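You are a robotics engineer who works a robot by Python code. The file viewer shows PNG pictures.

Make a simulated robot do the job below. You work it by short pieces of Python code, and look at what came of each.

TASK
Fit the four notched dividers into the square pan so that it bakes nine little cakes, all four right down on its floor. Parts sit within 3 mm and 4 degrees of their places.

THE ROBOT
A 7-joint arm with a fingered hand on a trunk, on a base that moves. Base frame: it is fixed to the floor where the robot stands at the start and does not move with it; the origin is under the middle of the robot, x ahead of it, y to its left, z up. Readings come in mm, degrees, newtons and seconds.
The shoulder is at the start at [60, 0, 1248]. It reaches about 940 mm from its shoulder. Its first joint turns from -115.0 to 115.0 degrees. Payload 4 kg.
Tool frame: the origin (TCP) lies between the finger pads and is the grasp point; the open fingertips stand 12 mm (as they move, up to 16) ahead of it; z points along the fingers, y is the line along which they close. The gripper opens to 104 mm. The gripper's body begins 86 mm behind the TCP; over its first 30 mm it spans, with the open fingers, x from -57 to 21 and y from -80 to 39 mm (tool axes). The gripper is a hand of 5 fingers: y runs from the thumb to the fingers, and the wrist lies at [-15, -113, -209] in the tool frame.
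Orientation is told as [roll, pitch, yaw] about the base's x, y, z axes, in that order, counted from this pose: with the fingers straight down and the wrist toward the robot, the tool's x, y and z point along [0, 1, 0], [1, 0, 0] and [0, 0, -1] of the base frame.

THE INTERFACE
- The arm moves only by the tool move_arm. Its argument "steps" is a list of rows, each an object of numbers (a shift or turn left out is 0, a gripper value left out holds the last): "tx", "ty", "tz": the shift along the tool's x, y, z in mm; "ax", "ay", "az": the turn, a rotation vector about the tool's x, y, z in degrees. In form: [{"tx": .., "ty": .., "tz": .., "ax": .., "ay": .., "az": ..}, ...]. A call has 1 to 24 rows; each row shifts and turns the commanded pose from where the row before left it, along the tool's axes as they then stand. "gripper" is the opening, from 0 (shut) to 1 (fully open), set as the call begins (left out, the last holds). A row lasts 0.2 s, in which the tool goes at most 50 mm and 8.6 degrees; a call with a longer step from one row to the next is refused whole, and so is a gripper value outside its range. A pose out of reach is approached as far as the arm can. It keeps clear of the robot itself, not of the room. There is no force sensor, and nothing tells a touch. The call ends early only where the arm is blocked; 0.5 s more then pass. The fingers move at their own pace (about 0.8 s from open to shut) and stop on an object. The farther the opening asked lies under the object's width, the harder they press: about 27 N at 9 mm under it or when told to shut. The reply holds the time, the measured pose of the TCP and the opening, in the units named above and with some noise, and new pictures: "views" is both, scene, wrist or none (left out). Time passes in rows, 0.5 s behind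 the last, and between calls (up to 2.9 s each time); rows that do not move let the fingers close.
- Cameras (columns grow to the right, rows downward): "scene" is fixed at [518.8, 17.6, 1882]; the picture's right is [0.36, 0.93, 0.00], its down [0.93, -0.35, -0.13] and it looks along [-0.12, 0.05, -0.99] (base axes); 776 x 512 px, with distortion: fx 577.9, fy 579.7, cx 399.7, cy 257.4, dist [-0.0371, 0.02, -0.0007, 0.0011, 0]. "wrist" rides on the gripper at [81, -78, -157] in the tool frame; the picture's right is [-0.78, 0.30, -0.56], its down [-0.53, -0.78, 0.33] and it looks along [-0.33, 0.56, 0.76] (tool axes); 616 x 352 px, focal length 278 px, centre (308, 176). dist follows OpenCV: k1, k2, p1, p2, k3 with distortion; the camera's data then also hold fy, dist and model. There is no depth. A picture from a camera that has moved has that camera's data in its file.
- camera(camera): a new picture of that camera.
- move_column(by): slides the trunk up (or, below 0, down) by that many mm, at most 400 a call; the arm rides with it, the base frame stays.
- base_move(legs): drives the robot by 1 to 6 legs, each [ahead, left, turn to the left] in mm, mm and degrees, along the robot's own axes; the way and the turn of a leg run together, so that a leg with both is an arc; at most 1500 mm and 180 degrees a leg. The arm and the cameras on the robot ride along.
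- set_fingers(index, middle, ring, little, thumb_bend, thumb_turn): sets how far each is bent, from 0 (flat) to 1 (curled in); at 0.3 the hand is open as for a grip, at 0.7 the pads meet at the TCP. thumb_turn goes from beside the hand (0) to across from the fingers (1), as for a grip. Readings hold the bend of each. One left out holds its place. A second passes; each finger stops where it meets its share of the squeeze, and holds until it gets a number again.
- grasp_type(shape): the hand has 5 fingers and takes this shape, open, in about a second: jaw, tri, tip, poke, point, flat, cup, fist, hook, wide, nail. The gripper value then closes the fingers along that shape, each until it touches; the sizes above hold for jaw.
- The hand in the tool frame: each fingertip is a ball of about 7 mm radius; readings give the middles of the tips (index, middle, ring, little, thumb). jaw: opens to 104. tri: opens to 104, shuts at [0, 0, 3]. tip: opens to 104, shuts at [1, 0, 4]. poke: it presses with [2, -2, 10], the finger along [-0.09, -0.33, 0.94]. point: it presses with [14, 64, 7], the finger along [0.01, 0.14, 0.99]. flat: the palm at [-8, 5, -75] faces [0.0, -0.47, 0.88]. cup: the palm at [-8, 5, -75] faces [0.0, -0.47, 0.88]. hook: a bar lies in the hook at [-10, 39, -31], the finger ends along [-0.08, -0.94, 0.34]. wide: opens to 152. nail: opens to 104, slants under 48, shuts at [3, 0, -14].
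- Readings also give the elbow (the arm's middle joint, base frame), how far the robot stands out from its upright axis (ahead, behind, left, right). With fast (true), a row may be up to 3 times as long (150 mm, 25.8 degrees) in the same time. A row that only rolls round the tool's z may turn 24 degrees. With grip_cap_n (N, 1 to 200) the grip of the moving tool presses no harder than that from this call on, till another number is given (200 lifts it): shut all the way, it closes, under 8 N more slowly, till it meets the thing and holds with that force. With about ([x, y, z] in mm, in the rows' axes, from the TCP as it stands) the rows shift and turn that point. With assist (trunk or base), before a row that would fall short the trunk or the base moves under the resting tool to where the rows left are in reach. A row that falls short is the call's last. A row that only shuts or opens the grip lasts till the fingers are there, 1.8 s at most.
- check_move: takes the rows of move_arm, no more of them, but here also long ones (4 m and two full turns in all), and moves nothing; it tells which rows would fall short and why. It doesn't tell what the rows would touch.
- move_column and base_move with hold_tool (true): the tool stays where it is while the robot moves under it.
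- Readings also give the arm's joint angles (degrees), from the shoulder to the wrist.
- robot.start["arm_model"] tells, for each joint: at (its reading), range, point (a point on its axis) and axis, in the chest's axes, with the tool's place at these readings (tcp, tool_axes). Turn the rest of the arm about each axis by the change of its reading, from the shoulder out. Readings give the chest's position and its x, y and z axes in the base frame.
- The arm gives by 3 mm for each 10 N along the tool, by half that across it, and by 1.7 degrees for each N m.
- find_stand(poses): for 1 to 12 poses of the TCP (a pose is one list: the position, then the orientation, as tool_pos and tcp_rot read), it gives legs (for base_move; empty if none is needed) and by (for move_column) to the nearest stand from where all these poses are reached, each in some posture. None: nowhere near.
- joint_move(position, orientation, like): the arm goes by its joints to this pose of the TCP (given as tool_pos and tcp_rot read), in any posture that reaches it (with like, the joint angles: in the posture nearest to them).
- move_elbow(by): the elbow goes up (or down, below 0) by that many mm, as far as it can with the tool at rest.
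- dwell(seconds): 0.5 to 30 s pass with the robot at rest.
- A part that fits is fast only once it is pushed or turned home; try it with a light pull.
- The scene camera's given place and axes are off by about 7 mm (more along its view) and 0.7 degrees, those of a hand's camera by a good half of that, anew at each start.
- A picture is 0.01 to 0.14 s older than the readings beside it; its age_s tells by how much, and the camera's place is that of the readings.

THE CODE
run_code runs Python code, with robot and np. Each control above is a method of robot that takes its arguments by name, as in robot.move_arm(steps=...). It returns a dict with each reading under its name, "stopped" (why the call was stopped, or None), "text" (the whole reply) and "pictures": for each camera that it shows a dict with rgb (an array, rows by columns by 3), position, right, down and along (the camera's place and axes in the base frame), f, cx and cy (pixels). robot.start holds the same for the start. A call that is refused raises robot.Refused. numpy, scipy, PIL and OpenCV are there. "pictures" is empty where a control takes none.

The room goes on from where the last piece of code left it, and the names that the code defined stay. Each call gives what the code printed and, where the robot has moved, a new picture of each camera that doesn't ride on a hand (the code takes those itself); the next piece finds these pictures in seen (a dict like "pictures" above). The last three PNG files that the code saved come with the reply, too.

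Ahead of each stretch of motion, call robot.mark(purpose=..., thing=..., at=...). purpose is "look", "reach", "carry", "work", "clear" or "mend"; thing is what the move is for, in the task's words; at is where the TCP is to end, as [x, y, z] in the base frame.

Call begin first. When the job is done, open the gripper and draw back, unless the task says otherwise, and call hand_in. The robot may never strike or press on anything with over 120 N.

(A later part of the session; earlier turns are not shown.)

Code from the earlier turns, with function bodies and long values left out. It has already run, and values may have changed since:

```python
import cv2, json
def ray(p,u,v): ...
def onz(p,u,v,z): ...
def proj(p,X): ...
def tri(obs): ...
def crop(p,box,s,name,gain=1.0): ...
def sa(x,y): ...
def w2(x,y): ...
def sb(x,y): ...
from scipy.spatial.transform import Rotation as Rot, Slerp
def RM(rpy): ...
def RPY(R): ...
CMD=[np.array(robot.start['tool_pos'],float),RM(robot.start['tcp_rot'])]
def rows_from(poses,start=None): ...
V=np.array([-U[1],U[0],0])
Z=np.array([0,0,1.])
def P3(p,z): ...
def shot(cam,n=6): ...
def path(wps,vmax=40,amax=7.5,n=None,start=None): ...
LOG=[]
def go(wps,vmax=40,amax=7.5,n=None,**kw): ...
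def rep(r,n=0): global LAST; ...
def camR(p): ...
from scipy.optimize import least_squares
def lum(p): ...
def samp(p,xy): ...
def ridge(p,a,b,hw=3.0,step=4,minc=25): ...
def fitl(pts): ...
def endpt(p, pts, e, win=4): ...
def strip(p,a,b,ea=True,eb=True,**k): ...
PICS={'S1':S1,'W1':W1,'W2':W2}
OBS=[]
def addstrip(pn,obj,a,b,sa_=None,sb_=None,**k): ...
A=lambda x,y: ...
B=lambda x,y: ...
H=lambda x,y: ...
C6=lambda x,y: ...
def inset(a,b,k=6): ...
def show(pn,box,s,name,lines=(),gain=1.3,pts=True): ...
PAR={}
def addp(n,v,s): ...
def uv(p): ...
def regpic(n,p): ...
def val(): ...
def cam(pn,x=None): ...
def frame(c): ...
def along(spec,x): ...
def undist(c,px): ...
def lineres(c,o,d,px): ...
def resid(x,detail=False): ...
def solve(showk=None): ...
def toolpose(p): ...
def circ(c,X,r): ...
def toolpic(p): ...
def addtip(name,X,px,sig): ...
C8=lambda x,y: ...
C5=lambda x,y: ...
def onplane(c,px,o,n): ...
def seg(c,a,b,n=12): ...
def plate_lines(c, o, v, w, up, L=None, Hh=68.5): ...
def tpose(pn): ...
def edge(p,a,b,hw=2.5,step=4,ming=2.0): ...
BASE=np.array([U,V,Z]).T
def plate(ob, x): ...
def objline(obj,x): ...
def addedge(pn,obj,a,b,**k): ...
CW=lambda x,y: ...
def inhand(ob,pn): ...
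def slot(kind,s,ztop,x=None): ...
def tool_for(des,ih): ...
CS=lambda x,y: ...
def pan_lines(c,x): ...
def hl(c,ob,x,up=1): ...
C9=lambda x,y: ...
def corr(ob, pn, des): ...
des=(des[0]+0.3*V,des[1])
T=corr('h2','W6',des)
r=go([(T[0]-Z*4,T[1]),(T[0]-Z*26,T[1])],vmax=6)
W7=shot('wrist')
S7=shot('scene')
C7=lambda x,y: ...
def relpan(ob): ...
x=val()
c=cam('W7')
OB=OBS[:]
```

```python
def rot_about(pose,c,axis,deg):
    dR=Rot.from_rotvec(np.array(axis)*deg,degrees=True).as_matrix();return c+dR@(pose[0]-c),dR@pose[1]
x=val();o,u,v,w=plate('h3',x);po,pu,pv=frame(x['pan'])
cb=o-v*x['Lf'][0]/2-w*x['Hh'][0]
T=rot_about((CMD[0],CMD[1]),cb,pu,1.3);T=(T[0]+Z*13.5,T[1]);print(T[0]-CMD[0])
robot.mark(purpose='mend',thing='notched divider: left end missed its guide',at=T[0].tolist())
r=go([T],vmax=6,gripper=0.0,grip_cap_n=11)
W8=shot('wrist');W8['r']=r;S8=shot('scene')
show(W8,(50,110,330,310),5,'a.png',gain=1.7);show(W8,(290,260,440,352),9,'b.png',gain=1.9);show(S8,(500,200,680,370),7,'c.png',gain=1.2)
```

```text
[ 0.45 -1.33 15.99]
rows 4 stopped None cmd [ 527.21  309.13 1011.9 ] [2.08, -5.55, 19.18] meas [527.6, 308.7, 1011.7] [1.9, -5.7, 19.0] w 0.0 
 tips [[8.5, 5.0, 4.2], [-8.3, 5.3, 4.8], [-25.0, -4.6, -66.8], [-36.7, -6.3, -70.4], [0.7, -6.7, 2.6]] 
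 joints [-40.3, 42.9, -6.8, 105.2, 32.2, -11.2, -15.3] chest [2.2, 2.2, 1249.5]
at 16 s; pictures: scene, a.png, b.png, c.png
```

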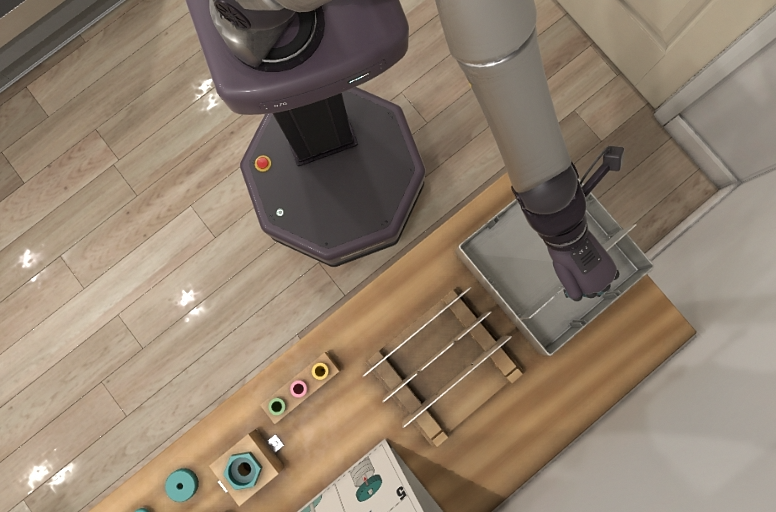

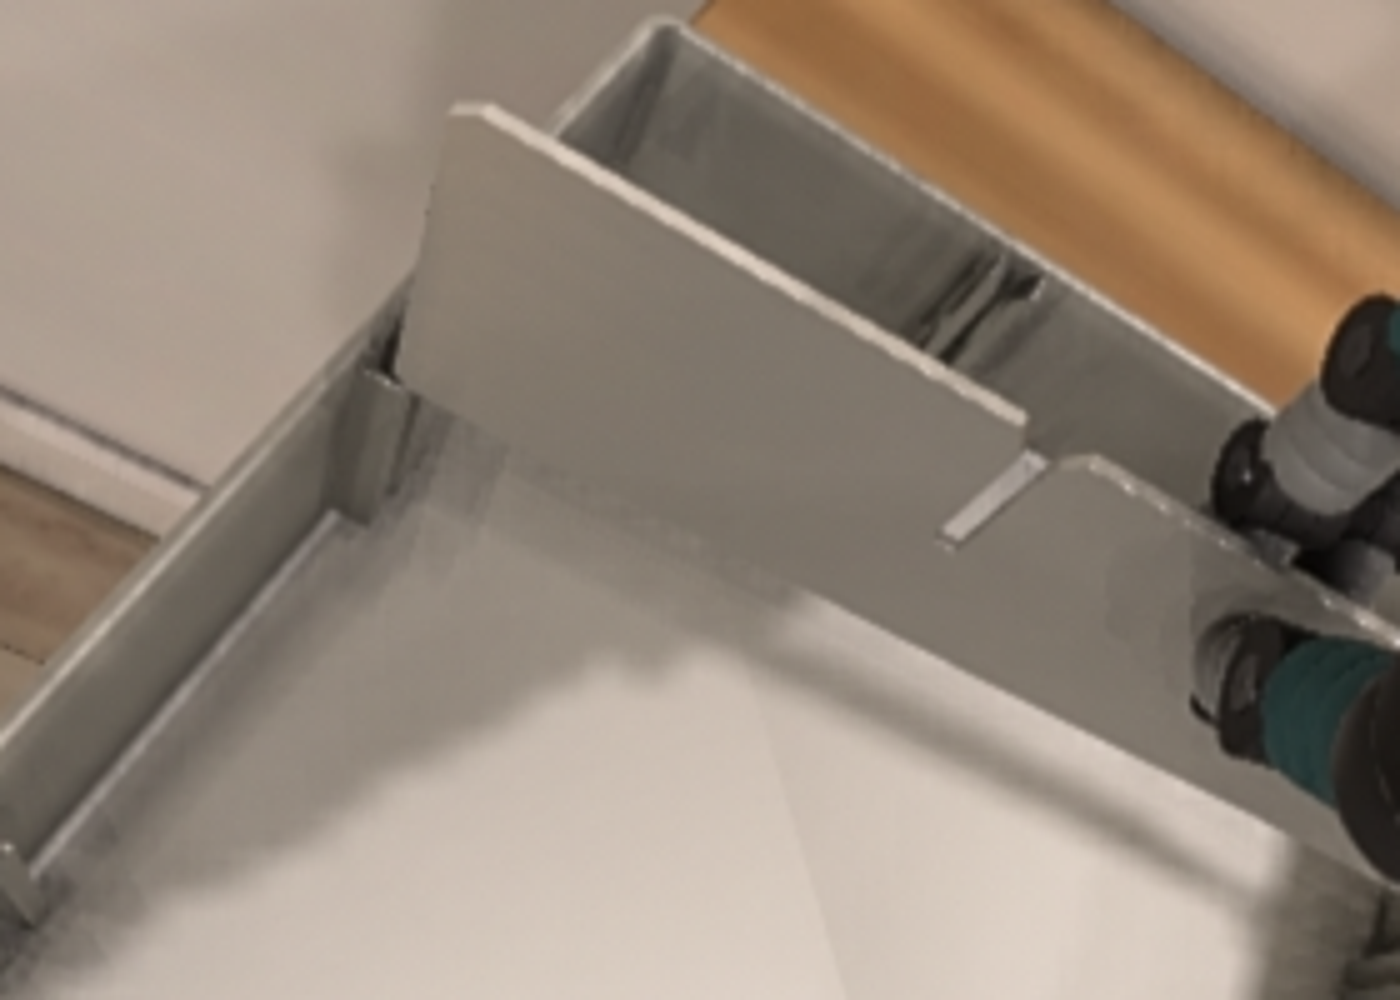

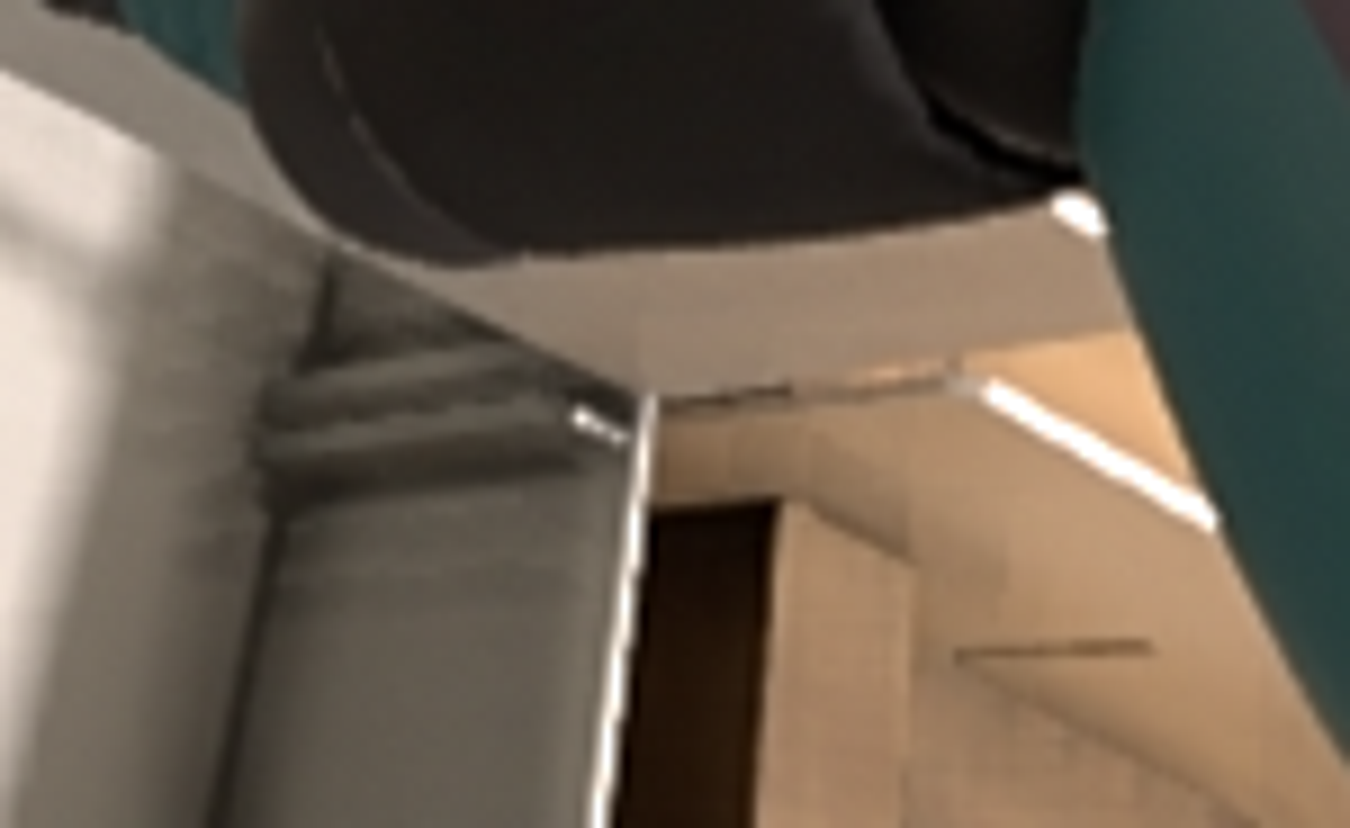

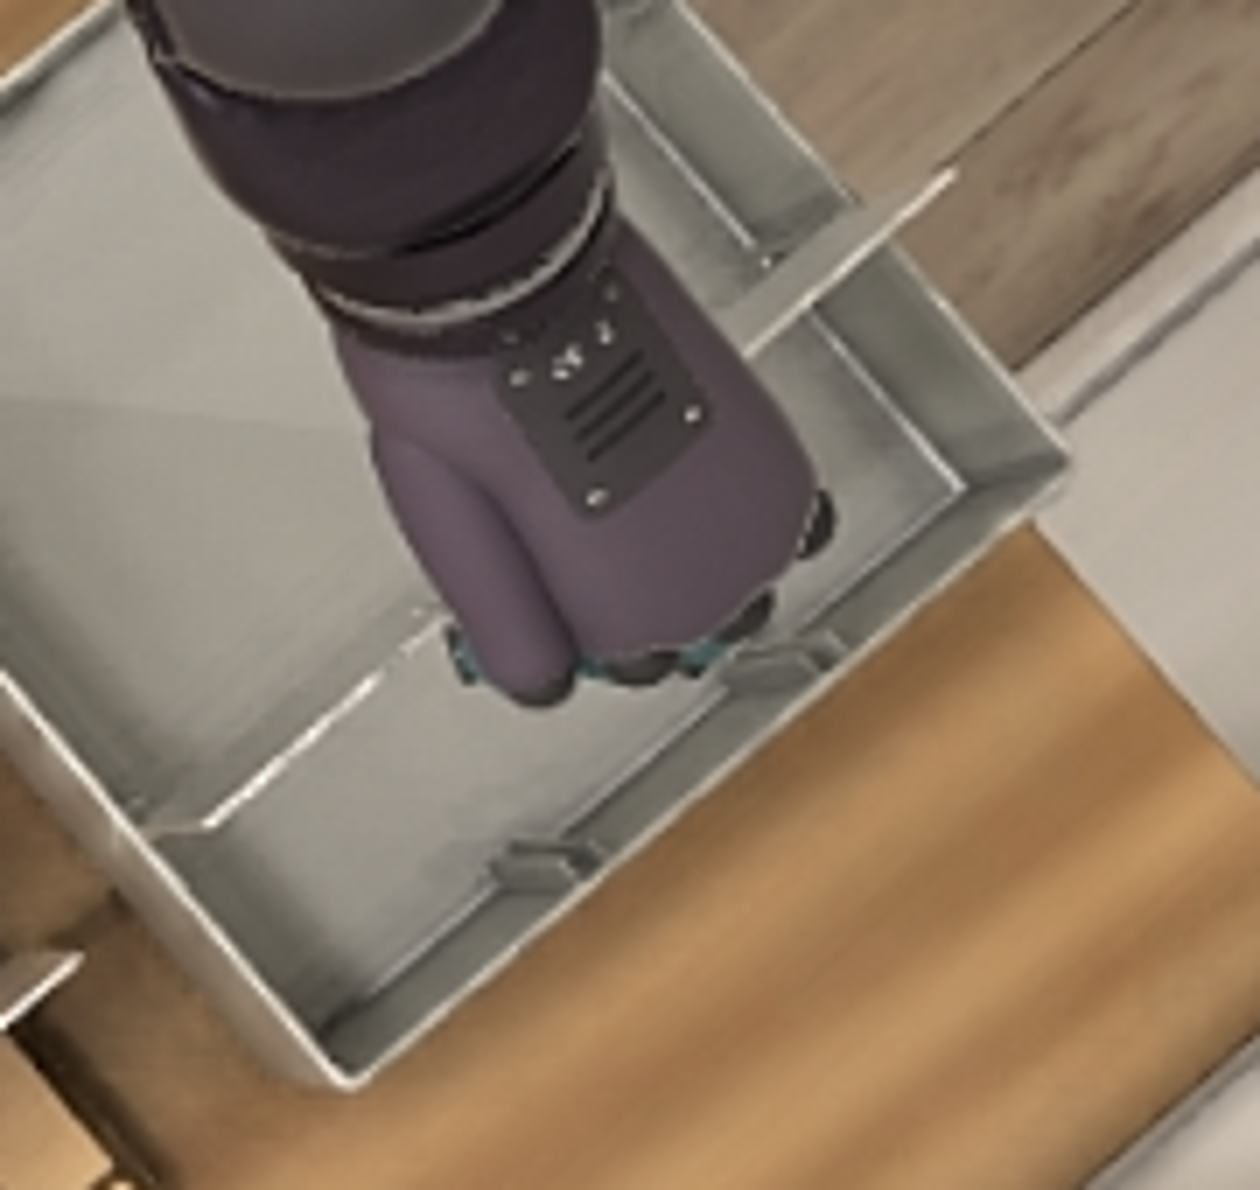

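```python
regpic('W8',W8);regpic('S8',S8)
addp('h4',[598,132,1023,0,0,2],np.array([20,20,20,10,10,10]))
n0=len(OBS)
addstrip('W8','h4',CW(490,108),CW(1027,419),None,'+o',minc=15);addstrip('W8','h4',CW(1088,458),CW(1190,520),'+i',None,minc=10)
addedge('W8','h4:bn',C9(380,260),C9(600,385));addedge('W8','h4:bn',CW(815,592),CW(1275,828))
addedge('W8','h4:+n',CW(442,150),CW(402,345),ming=1);addedge('W8','h4:-n',C9(680,396),C9(1110,330),hw=1.5)
addstrip('S8','h4',C7(748,355),C7(956,172),None,'+e',minc=12);addstrip('S8','h4',C7(205,827),C7(380,678),'-e',None,minc=15)
addstrip('W8','pu+',CW(690,30),CW(1270,408),minc=15);addstrip('W8','pv+',CW(370,330),CW(0,748),minc=10);addstrip('W8','pv-',C9(648,410),C9(597,820),minc=10)
addstrip('W8','pv+',CW(645,35),CW(555,130),minc=10)
solve(['pan','zrim','Wr','Lf','Hh','h4','W8_t','W8_r'])
print(inhand('h4','W8'));relpan('h4')
x=val();c=cam('W8');show('W8',(50,110,440,352),3,'a.png',hl(c,'h4',x)+pan_lines(c,x),gain=1.6)
OB=OBS[:];OBS[:]=OB[n0:];resid(x,True);OBS[:]=OB
show(W8,(100,150,160,220),16,'b.png',gain=2.0)
```

```text
pan [561.01 131.28   0.51] +- [0.83 0.72 0.09]
zrim [953.74] +- [1.26]
Wr [227.75] +- [0.32]
Hh [71.18] +- [0.39]
Lf [223.26] +- [0.48]
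W8_t [0.42 0.02 0.66] +- [0.36 0.29 0.33]
W8_r [ 0.04  0.04 -0.05] +- [0.06 0.07 0.06]
h4 [ 598.71  129.39 1023.03   -0.61    0.21    1.22] +- [0.83 0.75 1.26 0.15 0.15 0.1 ]
cost 112.13222967797702 1596
(array([  2.45,   1.59, -10.64]), array([[ 0.  ,  1.  ,  0.04],
       [ 0.99, -0.01,  0.1 ],
       [ 0.1 ,  0.04, -0.99]]))
- top    39.1 -113.8 1024.2
- bottom 38.8 -114.6 953.0
+ top    36.3 109.4 1021.9
+ bottom 36.0 108.6 950.7
W8 line h4 None 29 mean 0.10 rms 0.11
W8 end h4 +o 1 mean 0.42 rms 0.42
W8 line h4 None 3 mean -0.11 rms 0.15
W8 end h4 +i 1 mean 0.81 rms 0.81
W8 line h4:bn None 7 mean 0.45 rms 1.07
W8 line h4:bn None 25 mean -0.04 rms 0.13
W8 line h4:+n None 8 mean -0.02 rms 0.10
W8 line h4:-n None 9 mean 0.04 rms 0.14
S8 line h4 None 7 mean -0.02 rms 0.05
S8 end h4 +e 1 mean -0.55 rms 0.55
S8 line h4 None 6 mean 0.06 rms 0.09
S8 end h4 -e 1 mean 0.17 rms 0.17
W8 line pu+ None 32 mean -0.02 rms 0.11
W8 line pv+ None 18 mean 0.03 rms 0.10
W8 line pv- None 9 mean 0.02 rms 0.07
W8 line pv+ None 4 mean -0.06 rms 0.38
at 16 s; pictures: a.png, b.png
```

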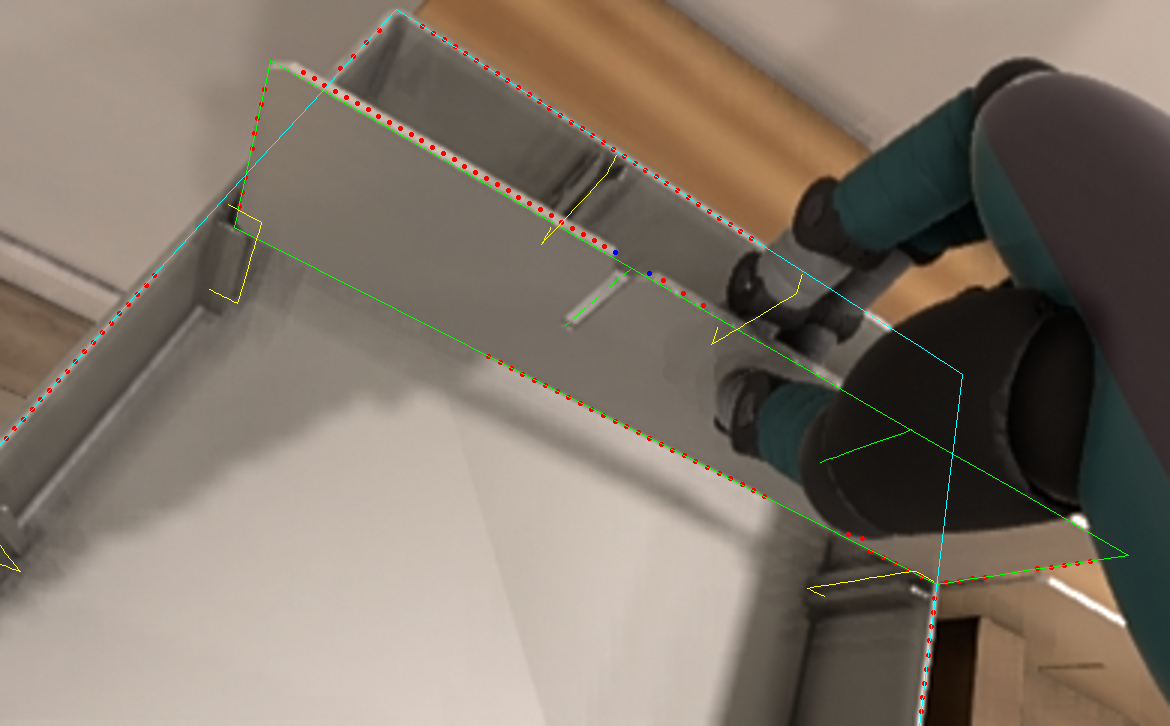

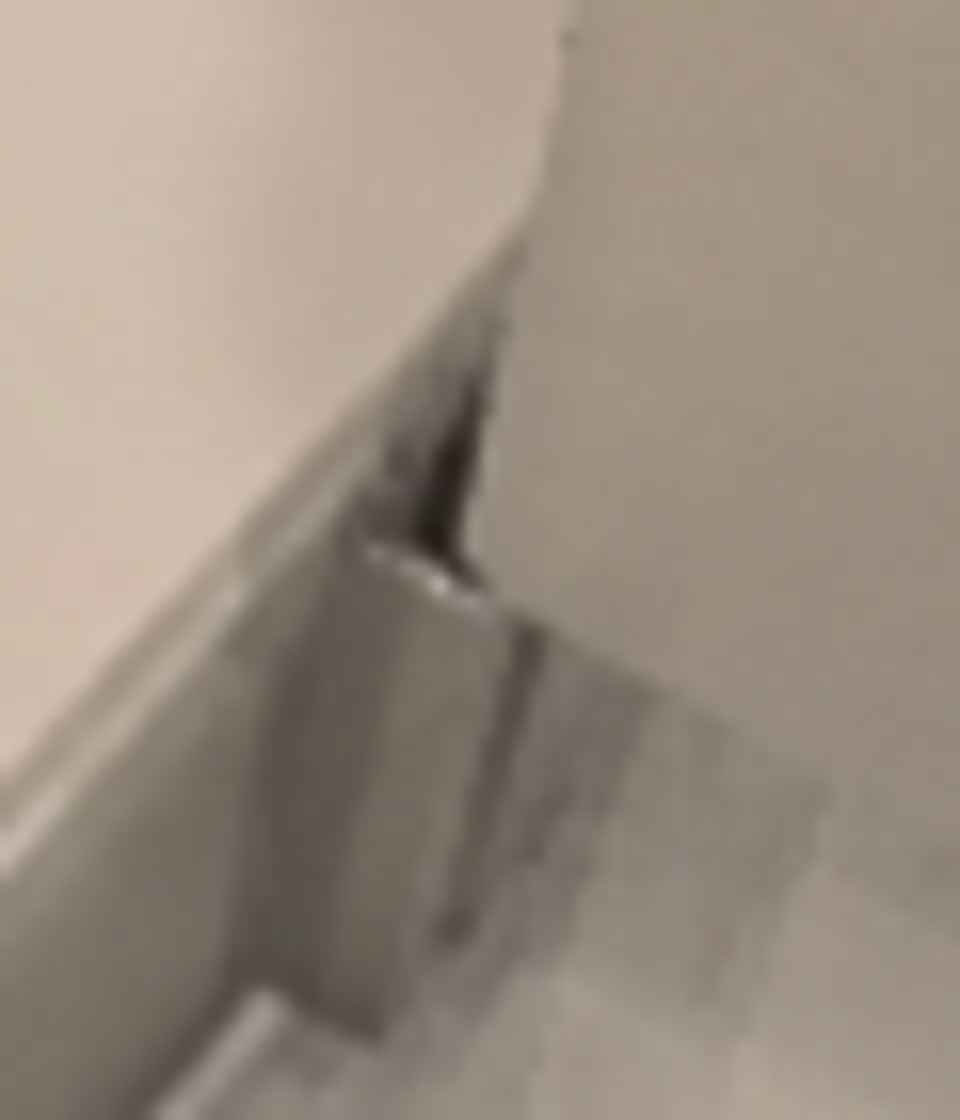

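```python
def pl_des(kind,s,zb,dv=0,du=0,pitch=0):
    # plate pose with its bottom centre over the slot at height zb
    x=val();o,R=slot(kind,s,zb,x);o=o+dv*R[:,1]+du*R[:,0]
    R=Rot.from_rotvec(R[:,0]*pitch,degrees=True).as_matrix()@R
    return o+R[:,2]*x['Hh'][0],R
T=corr('h4','W8',pl_des('A',1,951.5,dv=0.4,pitch=-0.5));print(T[0]-CMD[0],RPY(T[1]))
r=go([T],vmax=4)
W9=shot('wrist');W9['r']=r;S9=shot('scene')
show(W9,(50,110,330,310),5,'a.png',gain=1.7);show(W9,(290,260,440,352),9,'b.png',gain=1.9);show(S9,(500,200,680,370),7,'c.png',gain=1.2)
```

```text
[-1.    3.13 -0.36] [ 2.19 -5.76 18.46]
rows 2 stopped None cmd [ 526.21  312.26 1011.54] [2.19, -5.76, 18.46] meas [525.9, 311.8, 1012.1] [2.0, -5.6, 18.4] w 0.0 
 tips [[10.6, 4.8, 3.8], [-8.5, 4.5, 4.3], [-25.0, -4.6, -66.8], [-36.7, -6.3, -70.4], [0.7, -6.7, 2.6]] 
 joints [-41.9, 43.1, -8.1, 105.1, 33.6, -10.9, -15.2] chest [2.0, 2.5, 1249.5]
at 16 s; pictures: scene, a.png, b.png, c.png
```

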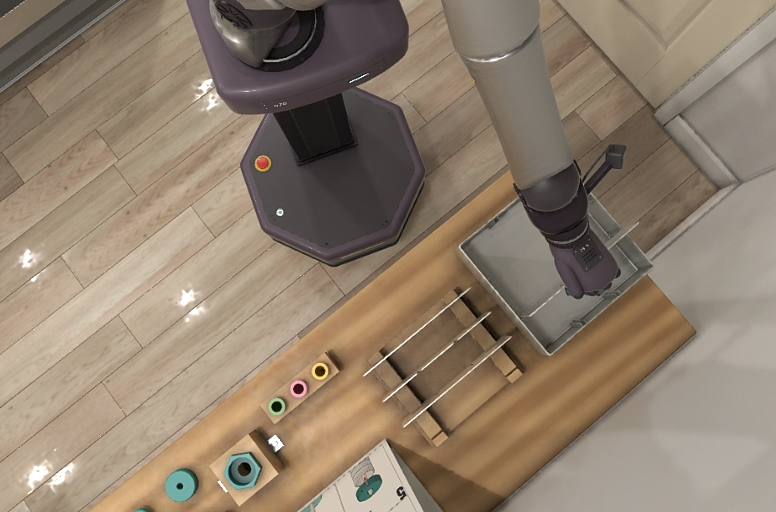

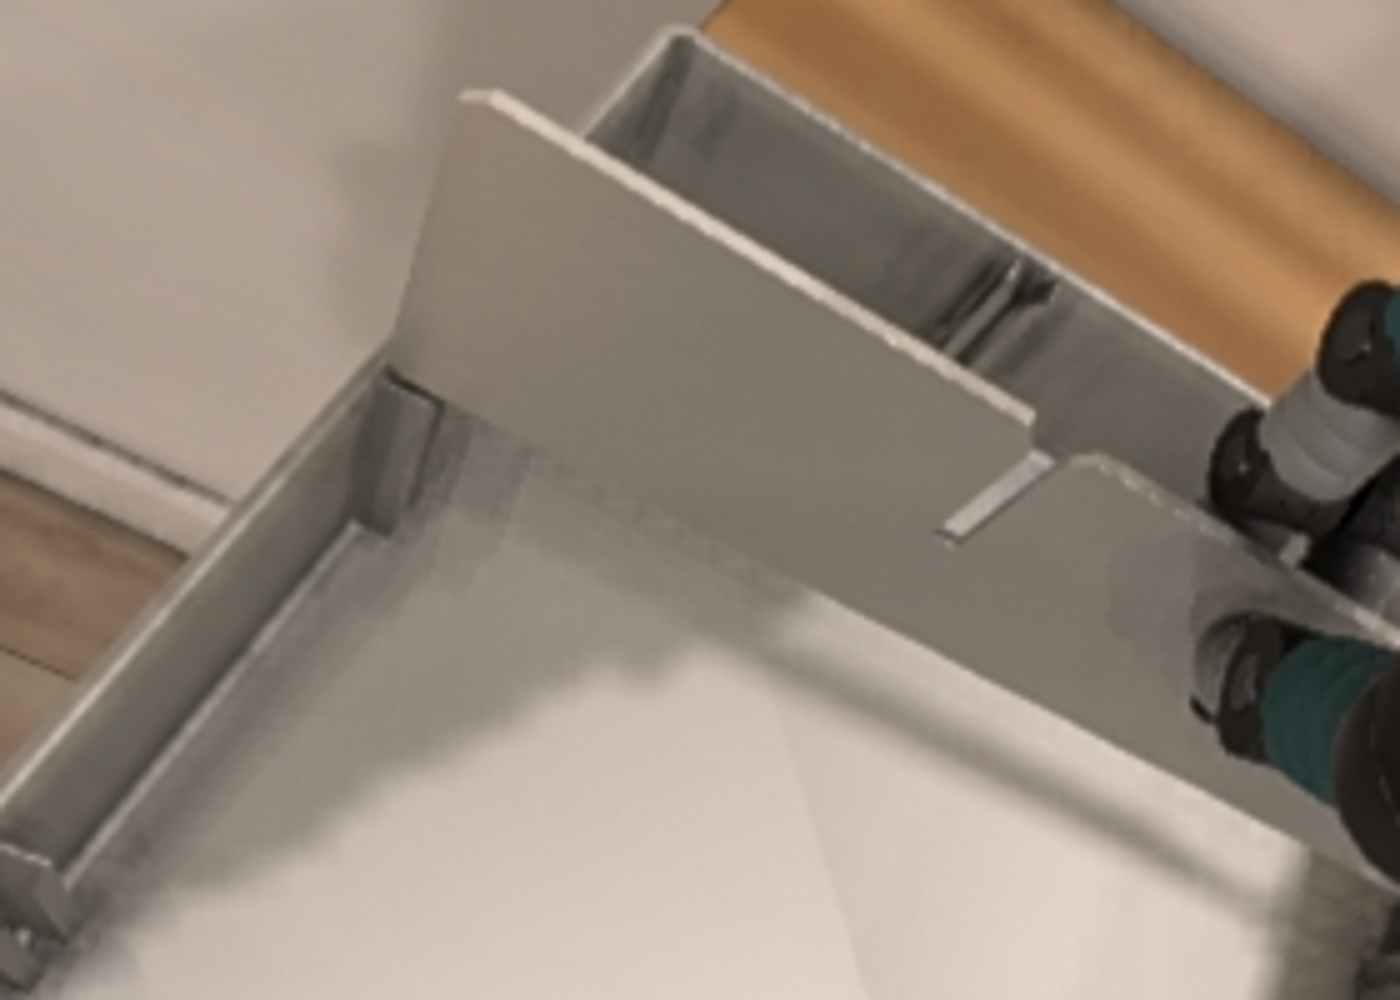

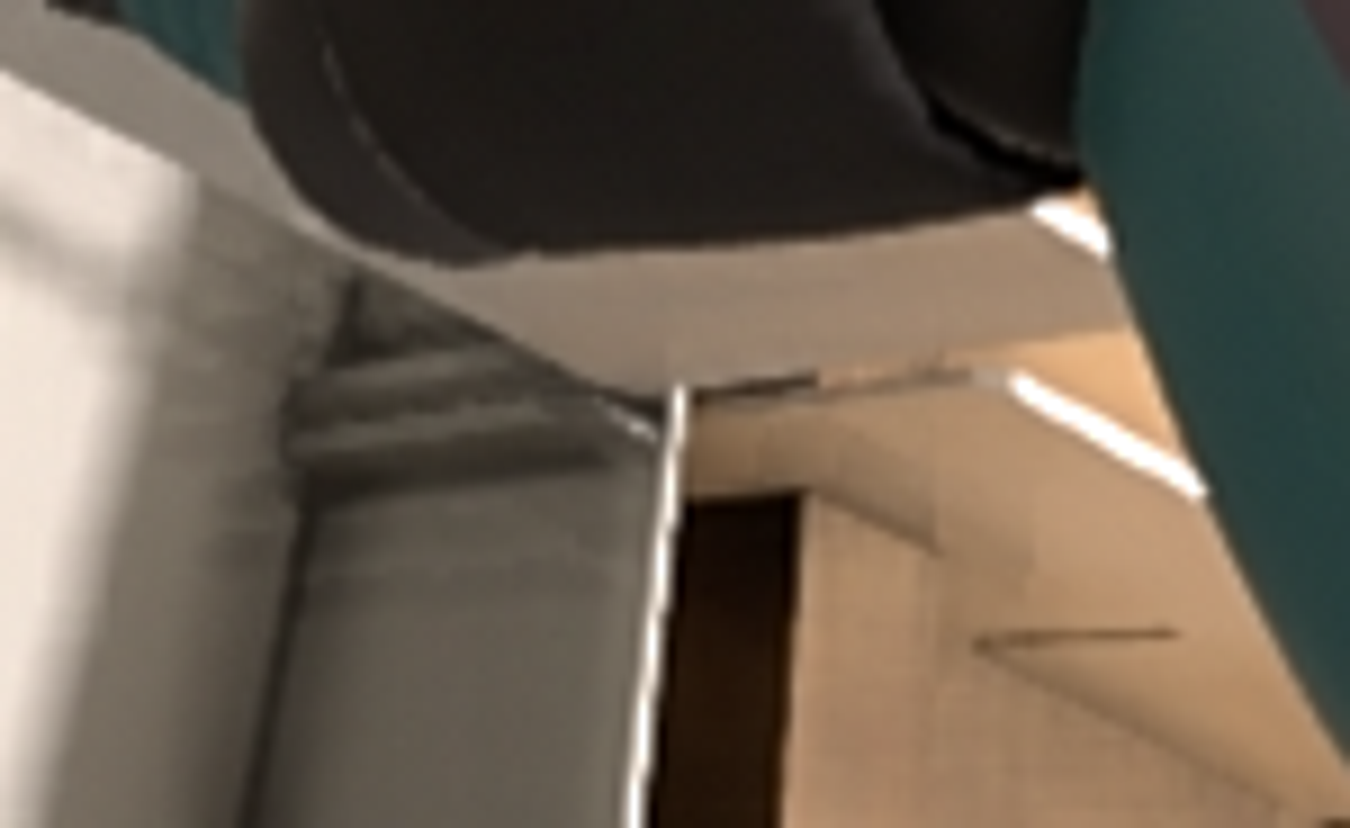

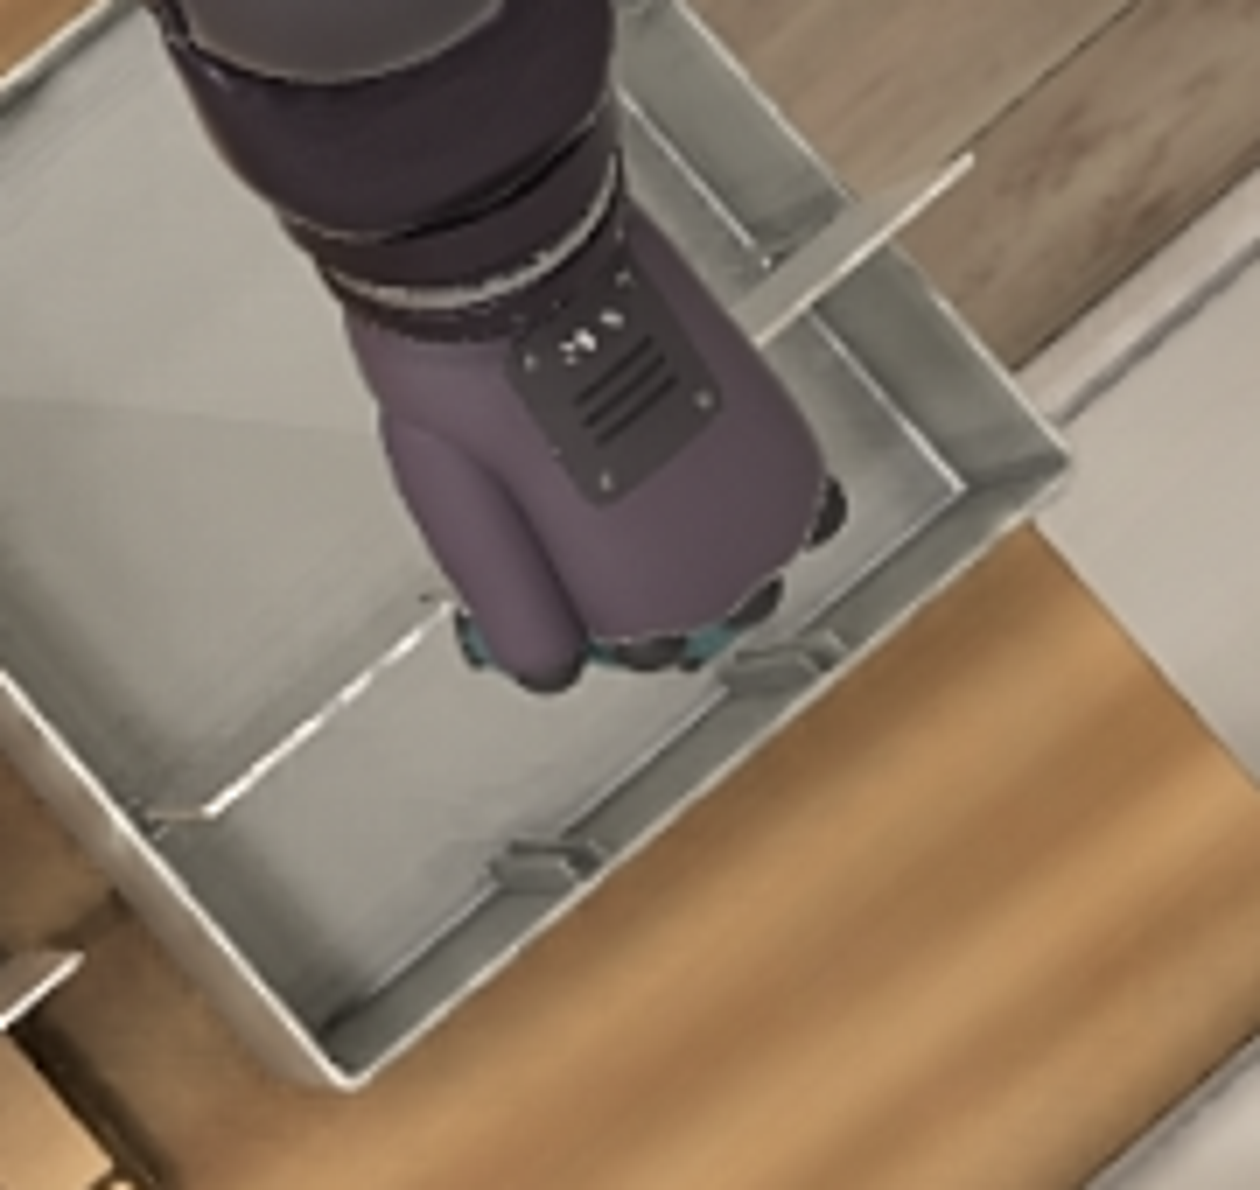

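```python
def solve_local(keys,obs):
    x=val();sz=np.cumsum([0]+[len(x[k]) for k in keys])
    m=np.concatenate([PAR[k][1] for k in keys]);s=np.concatenate([PAR[k][2] for k in keys])
    OB=OBS[:];OBS[:]=obs
    try:
        un=lambda v:{**x,**{k:v[sz[i]:sz[i+1]] for i,k in enumerate(keys)}}
        sol=least_squares(lambda v:np.r_[resid(un(v)),(v-m)/s],np.concatenate([x[k] for k in keys]),x_scale=s,loss='cauchy',f_scale=1.5)
    finally: OBS[:]=OB
    y=un(sol.x)
    for k in keys: PAR[k][0]=y[k].copy()
    return sol.cost,len(sol.fun)
def pose2par(o,R):
    e=Rot.from_matrix(BASE.T@R).as_euler('yxz',degrees=True);return np.r_[BASE.T@o,e[1],e[0],e[2]]
HANDMASK=np.zeros((352,616),np.uint8)
cv2.fillPoly(HANDMASK,[np.array([(283,228),(290,188),(312,160),(385,122),(616,120),(616,352),(426,352),(409,286),(336,294),(283,256)],np.int32)],1)
def vis(p,pts,mask):
    pts=np.array(pts).reshape(-1,2);h,w=p['rgb'].shape[:2]
    ok=(pts[:,0]>2)&(pts[:,0]<w-3)&(pts[:,1]>2)&(pts[:,1]<h-3);pts=pts[ok]
    return pts[mask[pts[:,1].round().astype(int),pts[:,0].round().astype(int)]==0] if len(pts) else pts
def clipseg(c,p,a,b,mask):
    X=np.linspace(a,b,150);X=X[(X-c['position'])@c['along']>30];runs=[]
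    if len(X)==0: return runs
    q=proj(c,X);h,w=p['rgb'].shape[:2];cur=[]
    for t in q:
        ok=3<t[0]<w-4 and 3<t[1]<h-4 and mask[int(round(t[1])),int(round(t[0]))]==0
        if ok: cur.append(t)
        elif cur: runs.append(cur);cur=[]
    if cur: runs.append(cur)
    return [(r[0],r[-1]) for r in runs if np.linalg.norm(r[0]-r[-1])>8]
def hullmask(c,p,X,dil=2):
    m=np.zeros(p['rgb'].shape[:2],np.uint8);cv2.fillConvexPoly(m,cv2.convexHull(proj(c,X).round().astype(np.int32)),1)
    return cv2.dilate(m,np.ones((2*dil+1,)*2,np.uint8))
def extract(ob,wn,sn,up,hw):
    x=val();o,u,v,w=plate(ob,x);Lh=x['Lf'][0]/2;Hh=x['Hh'][0];no=x['no'][0];ch=x['ch'][0];th=x['th'][0];obs=[]
    tops=[(-Lh+5,-no-ch-2),(-no+ch+2,no-ch-2),(no+ch+2,Lh-5)] if up else [(-Lh+5,Lh-5)]
    bots=[(-Lh+10,Lh-10)] if up else [(-Lh+10,-no-7),(-no+7,no-7),(no+7,Lh-10)]
    corners=[o+s*Lh*v-h*Hh*w for s in(-1,1) for h in(0,1)]
    p=PICS[wn];c=cam(wn,x);f=o-u*th/2
    def add(pn,obj,fn,runs,**k):
        for a,b in runs:
            q=fn(PICS[pn],a,b,**k)
            if len(q)>=2: obs.append((pn,'line',obj,None,q))
    for a,b in tops: add(wn,ob,ridge,clipseg(c,p,o+a*v,o+b*v,HANDMASK),hw=hw,minc=12)
    for a,b in bots: add(wn,ob+':bn',edge,clipseg(c,p,f+a*v-Hh*w,f+b*v-Hh*w,HANDMASK),hw=hw,ming=4)
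    hv=min(Hh-5,o[2]-x['zrim'][0]-3)
    if hv>15:
        add(wn,ob+':+n',edge,clipseg(c,p,f+Lh*v-6*w,f+Lh*v-hv*w,HANDMASK),hw=hw,ming=1.5,step=3)
        add(wn,ob+':-n',edge,clipseg(c,p,f-Lh*v-6*w,f-Lh*v-hv*w,HANDMASK),hw=min(hw,2),ming=3,step=3)
    m=HANDMASK|hullmask(c,p,corners,4);po,pu,pv=frame(x['pan']);h=x['Wr'][0]/2
    for nm in('pu+','pu-','pv+','pv-'):
        a,d=objline(nm,x);add(wn,nm,ridge,clipseg(c,p,a-d*(h-8),a+d*(h-8),m),hw=hw,minc=12)
    if sn:
        p=PICS[sn];c=cam(sn,x);tp,R=tpose(wn)
        m=hullmask(c,p,[tp+R@np.array([a,b,z]) for a in(-58,30) for b,z in((-30,0),(25,0),(-68,-90),(50,-60),(-150,-200),(-70,-230))],2)
        m|=hullmask(c,p,[tp+R@np.array([a,b,z]) for a in(0,105) for b in(-110,-60) for z in(-140,-200)],2)
        for a,b in tops:
            for r in clipseg(c,p,o+a*v,o+b*v,m): add(sn,ob,ridge,[r],hw=min(hw,2),minc=12,step=3)
        for sg,nm in((1,'+e'),(-1,'-e')):
            e=proj(c,o+sg*x['L'][0]/2*v)[0]
            cand=[q[4] for q in obs if q[0]==sn and q[1]=='line' and np.linalg.norm(q[4]-e,axis=1).min()<8 and len(q[4])>3]
            if cand and len(vis(p,e,m)): obs.append((sn,'end',ob,nm,endpt(p,cand[0],e)[None]))
    return obs
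def measure(ob,wn,W,sn,S,ih,up,hws=(3.5,2.5,2),keep=True):
    regpic(wn,W)
    if sn: regpic(sn,S)
    tp,R=toolpose(W);addp(ob,pose2par(tp+R@ih[0],R@ih[1]),np.array([3,3,3,3,5,3]))
    for hw in hws:
        obs=extract(ob,wn,sn,up,hw);c=solve_local([ob,wn+'_t',wn+'_r'],obs)
    OBS.extend(obs);x=val();OB=OBS[:];OBS[:]=obs
    r=[(o[0],o[2],o[3],len(o[4])) for o in obs]
    OBS[:]=OB
    print('cost',c,x[ob],x[wn+'_t'],x[wn+'_r']);relpan(ob);ih=inhand(ob,wn)
    print('in hand',ih[0],'tilt %.1f pitch %.1f yaw %.1f'%tuple(np.degrees([ih[1][2,0],ih[1][2,1],-ih[1][1,1]])))
    c=cam(wn);show(wn,(0,60,440,352),3,'a.png',hl(c,ob,x,up)+pan_lines(c,x),gain=1.6)
    if sn: c=cam(sn);show(sn,(440,140,680,380),5,'c.png',hl(c,ob,x,up),gain=1.2)
    return ih
IH=measure('h5','W9',W9,'S9',S9,inhand('h4','W8'),1)
```

```text
cost (np.float64(13.794193137179018), 216) [ 597.93  132.25 1023.51    1.      0.31    0.93] [ 0.2   0.07 -0.12] [ 0.02  0.02 -0.01]
- top    37.8 -111.0 1021.6
- bottom 37.4 -109.7 950.4
+ top    36.1 112.3 1025.5
+ bottom 35.7 113.5 954.3
in hand [  1.79   1.49 -11.53] tilt 6.0 pitch 1.0 yaw 0.4
at 16 s; pictures: a.png, c.png
```

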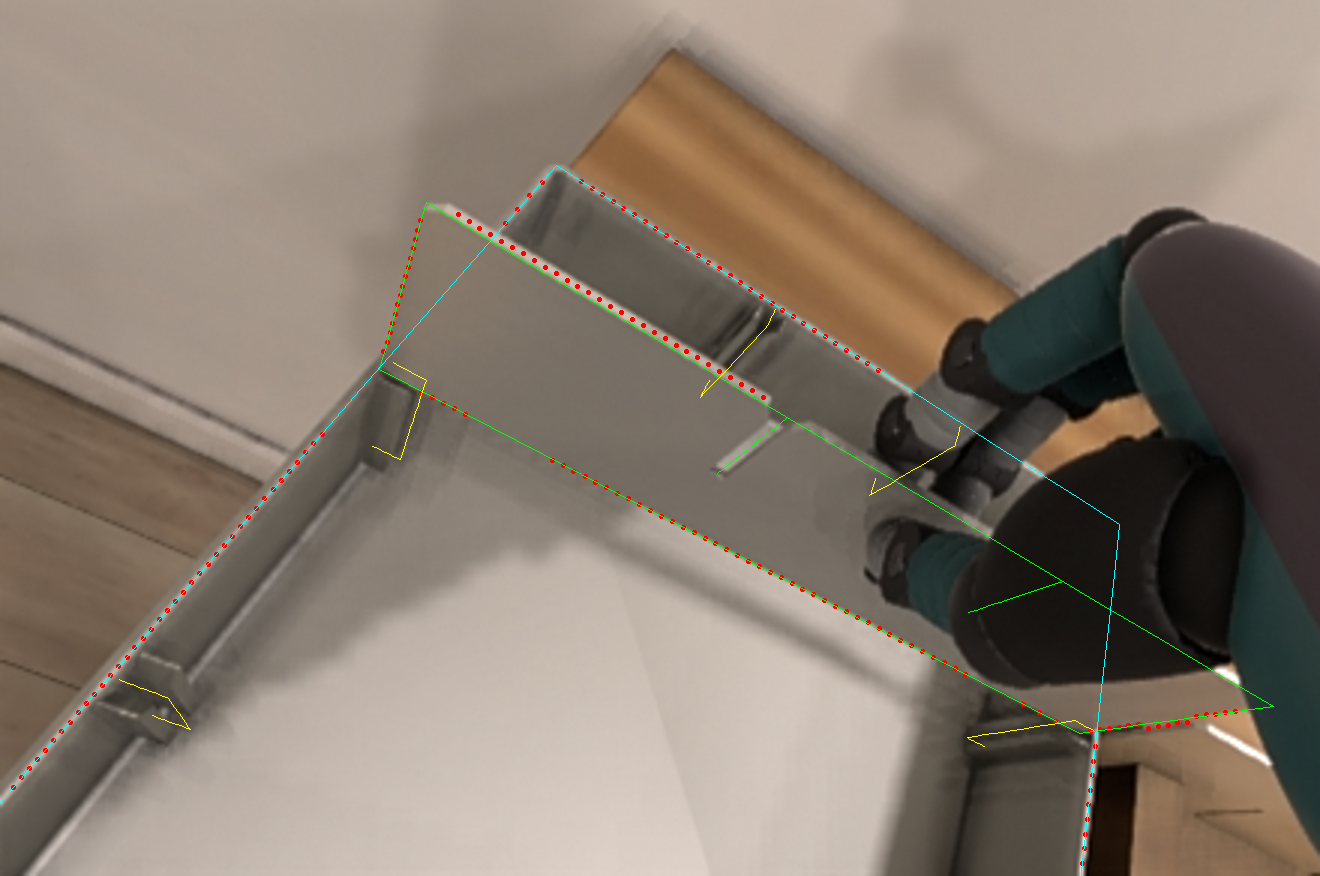

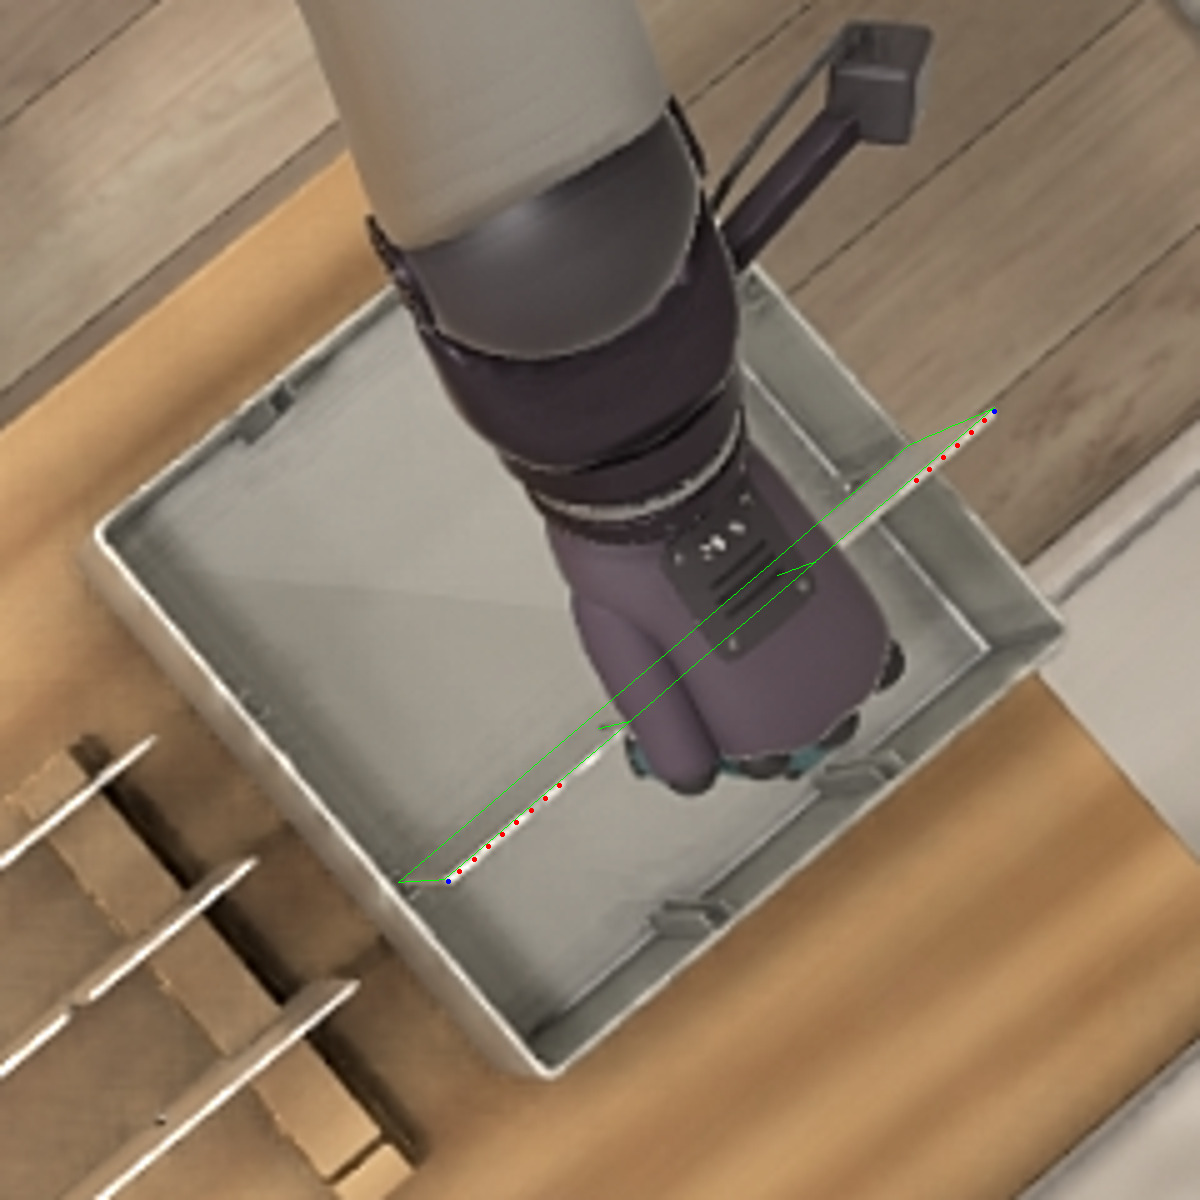

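```python
T1=corr('h5','W9',pl_des('A',1,951.3,dv=-0.5,du=0.2,pitch=1.6))
T2=corr('h5','W9',pl_des('A',1,945,dv=-0.5,du=0.2,pitch=1.2))
T3=corr('h5','W9',pl_des('A',1,934,dv=-0.1,du=0.2,pitch=0.2))
print(T1[0]-CMD[0],T3[0]-CMD[0])
poses=[((T1[0]+CMD[0])/2,T1[1]),T1,T1,((T1[0]+T2[0])/2,T1[1]),T2,((T3[0]+T2[0])/2,T2[1]),T3]
def run(poses,**kw):
    rows=rows_from(poses);r=robot.move_arm(steps=rows,**kw);CMD[0],CMD[1]=np.array(poses[-1][0]),poses[-1][1];rep(r,len(rows));return r
robot.mark(purpose='carry',thing='notched divider (notches up) down the far guides of the pan',at=(T3[0]-Z*37).tolist())
r=run(poses)
W10=shot('wrist');S10=shot('scene')
IH=measure('h6','W10',W10,'S10',S10,IH,1)
show(W10,(50,110,440,352),3,'b.png',gain=1.7)
```

```text
[ 1.95 -2.52 -1.06] [  1.36  -0.77 -18.33]
rows 7 stopped None cmd [527.57 311.49 993.21] [1.39, -6.08, 18.11] meas [527.2, 311.4, 994.5] [1.3, -6.3, 18.0] w 0.0 
 tips [[10.6, 4.8, 3.8], [-9.8, 5.5, 4.9], [-25.0, -4.6, -66.8], [-36.7, -6.3, -70.4], [0.7, -6.7, 2.6]] 
 joints [-42.0, 45.7, -7.6, 104.7, 33.7, -13.8, -14.8] chest [2.1, 2.4, 1249.5]
cost (np.float64(18.791808520906024), 208) [ 598.76  132.66 1005.65   -0.29   -0.33    0.05] [ 0.05 -0.63 -1.36] [ 0.05 -0.   -0.  ]
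- top    36.9 -110.6 1006.2
- bottom 37.3 -110.9 935.0
+ top    38.6 112.7 1005.1
+ bottom 39.0 112.3 933.9
in hand [  1.78   1.49 -11.35] tilt 5.9 pitch 1.5 yaw 0.1
at 18 s; pictures: scene, a.png, c.png, b.png
```

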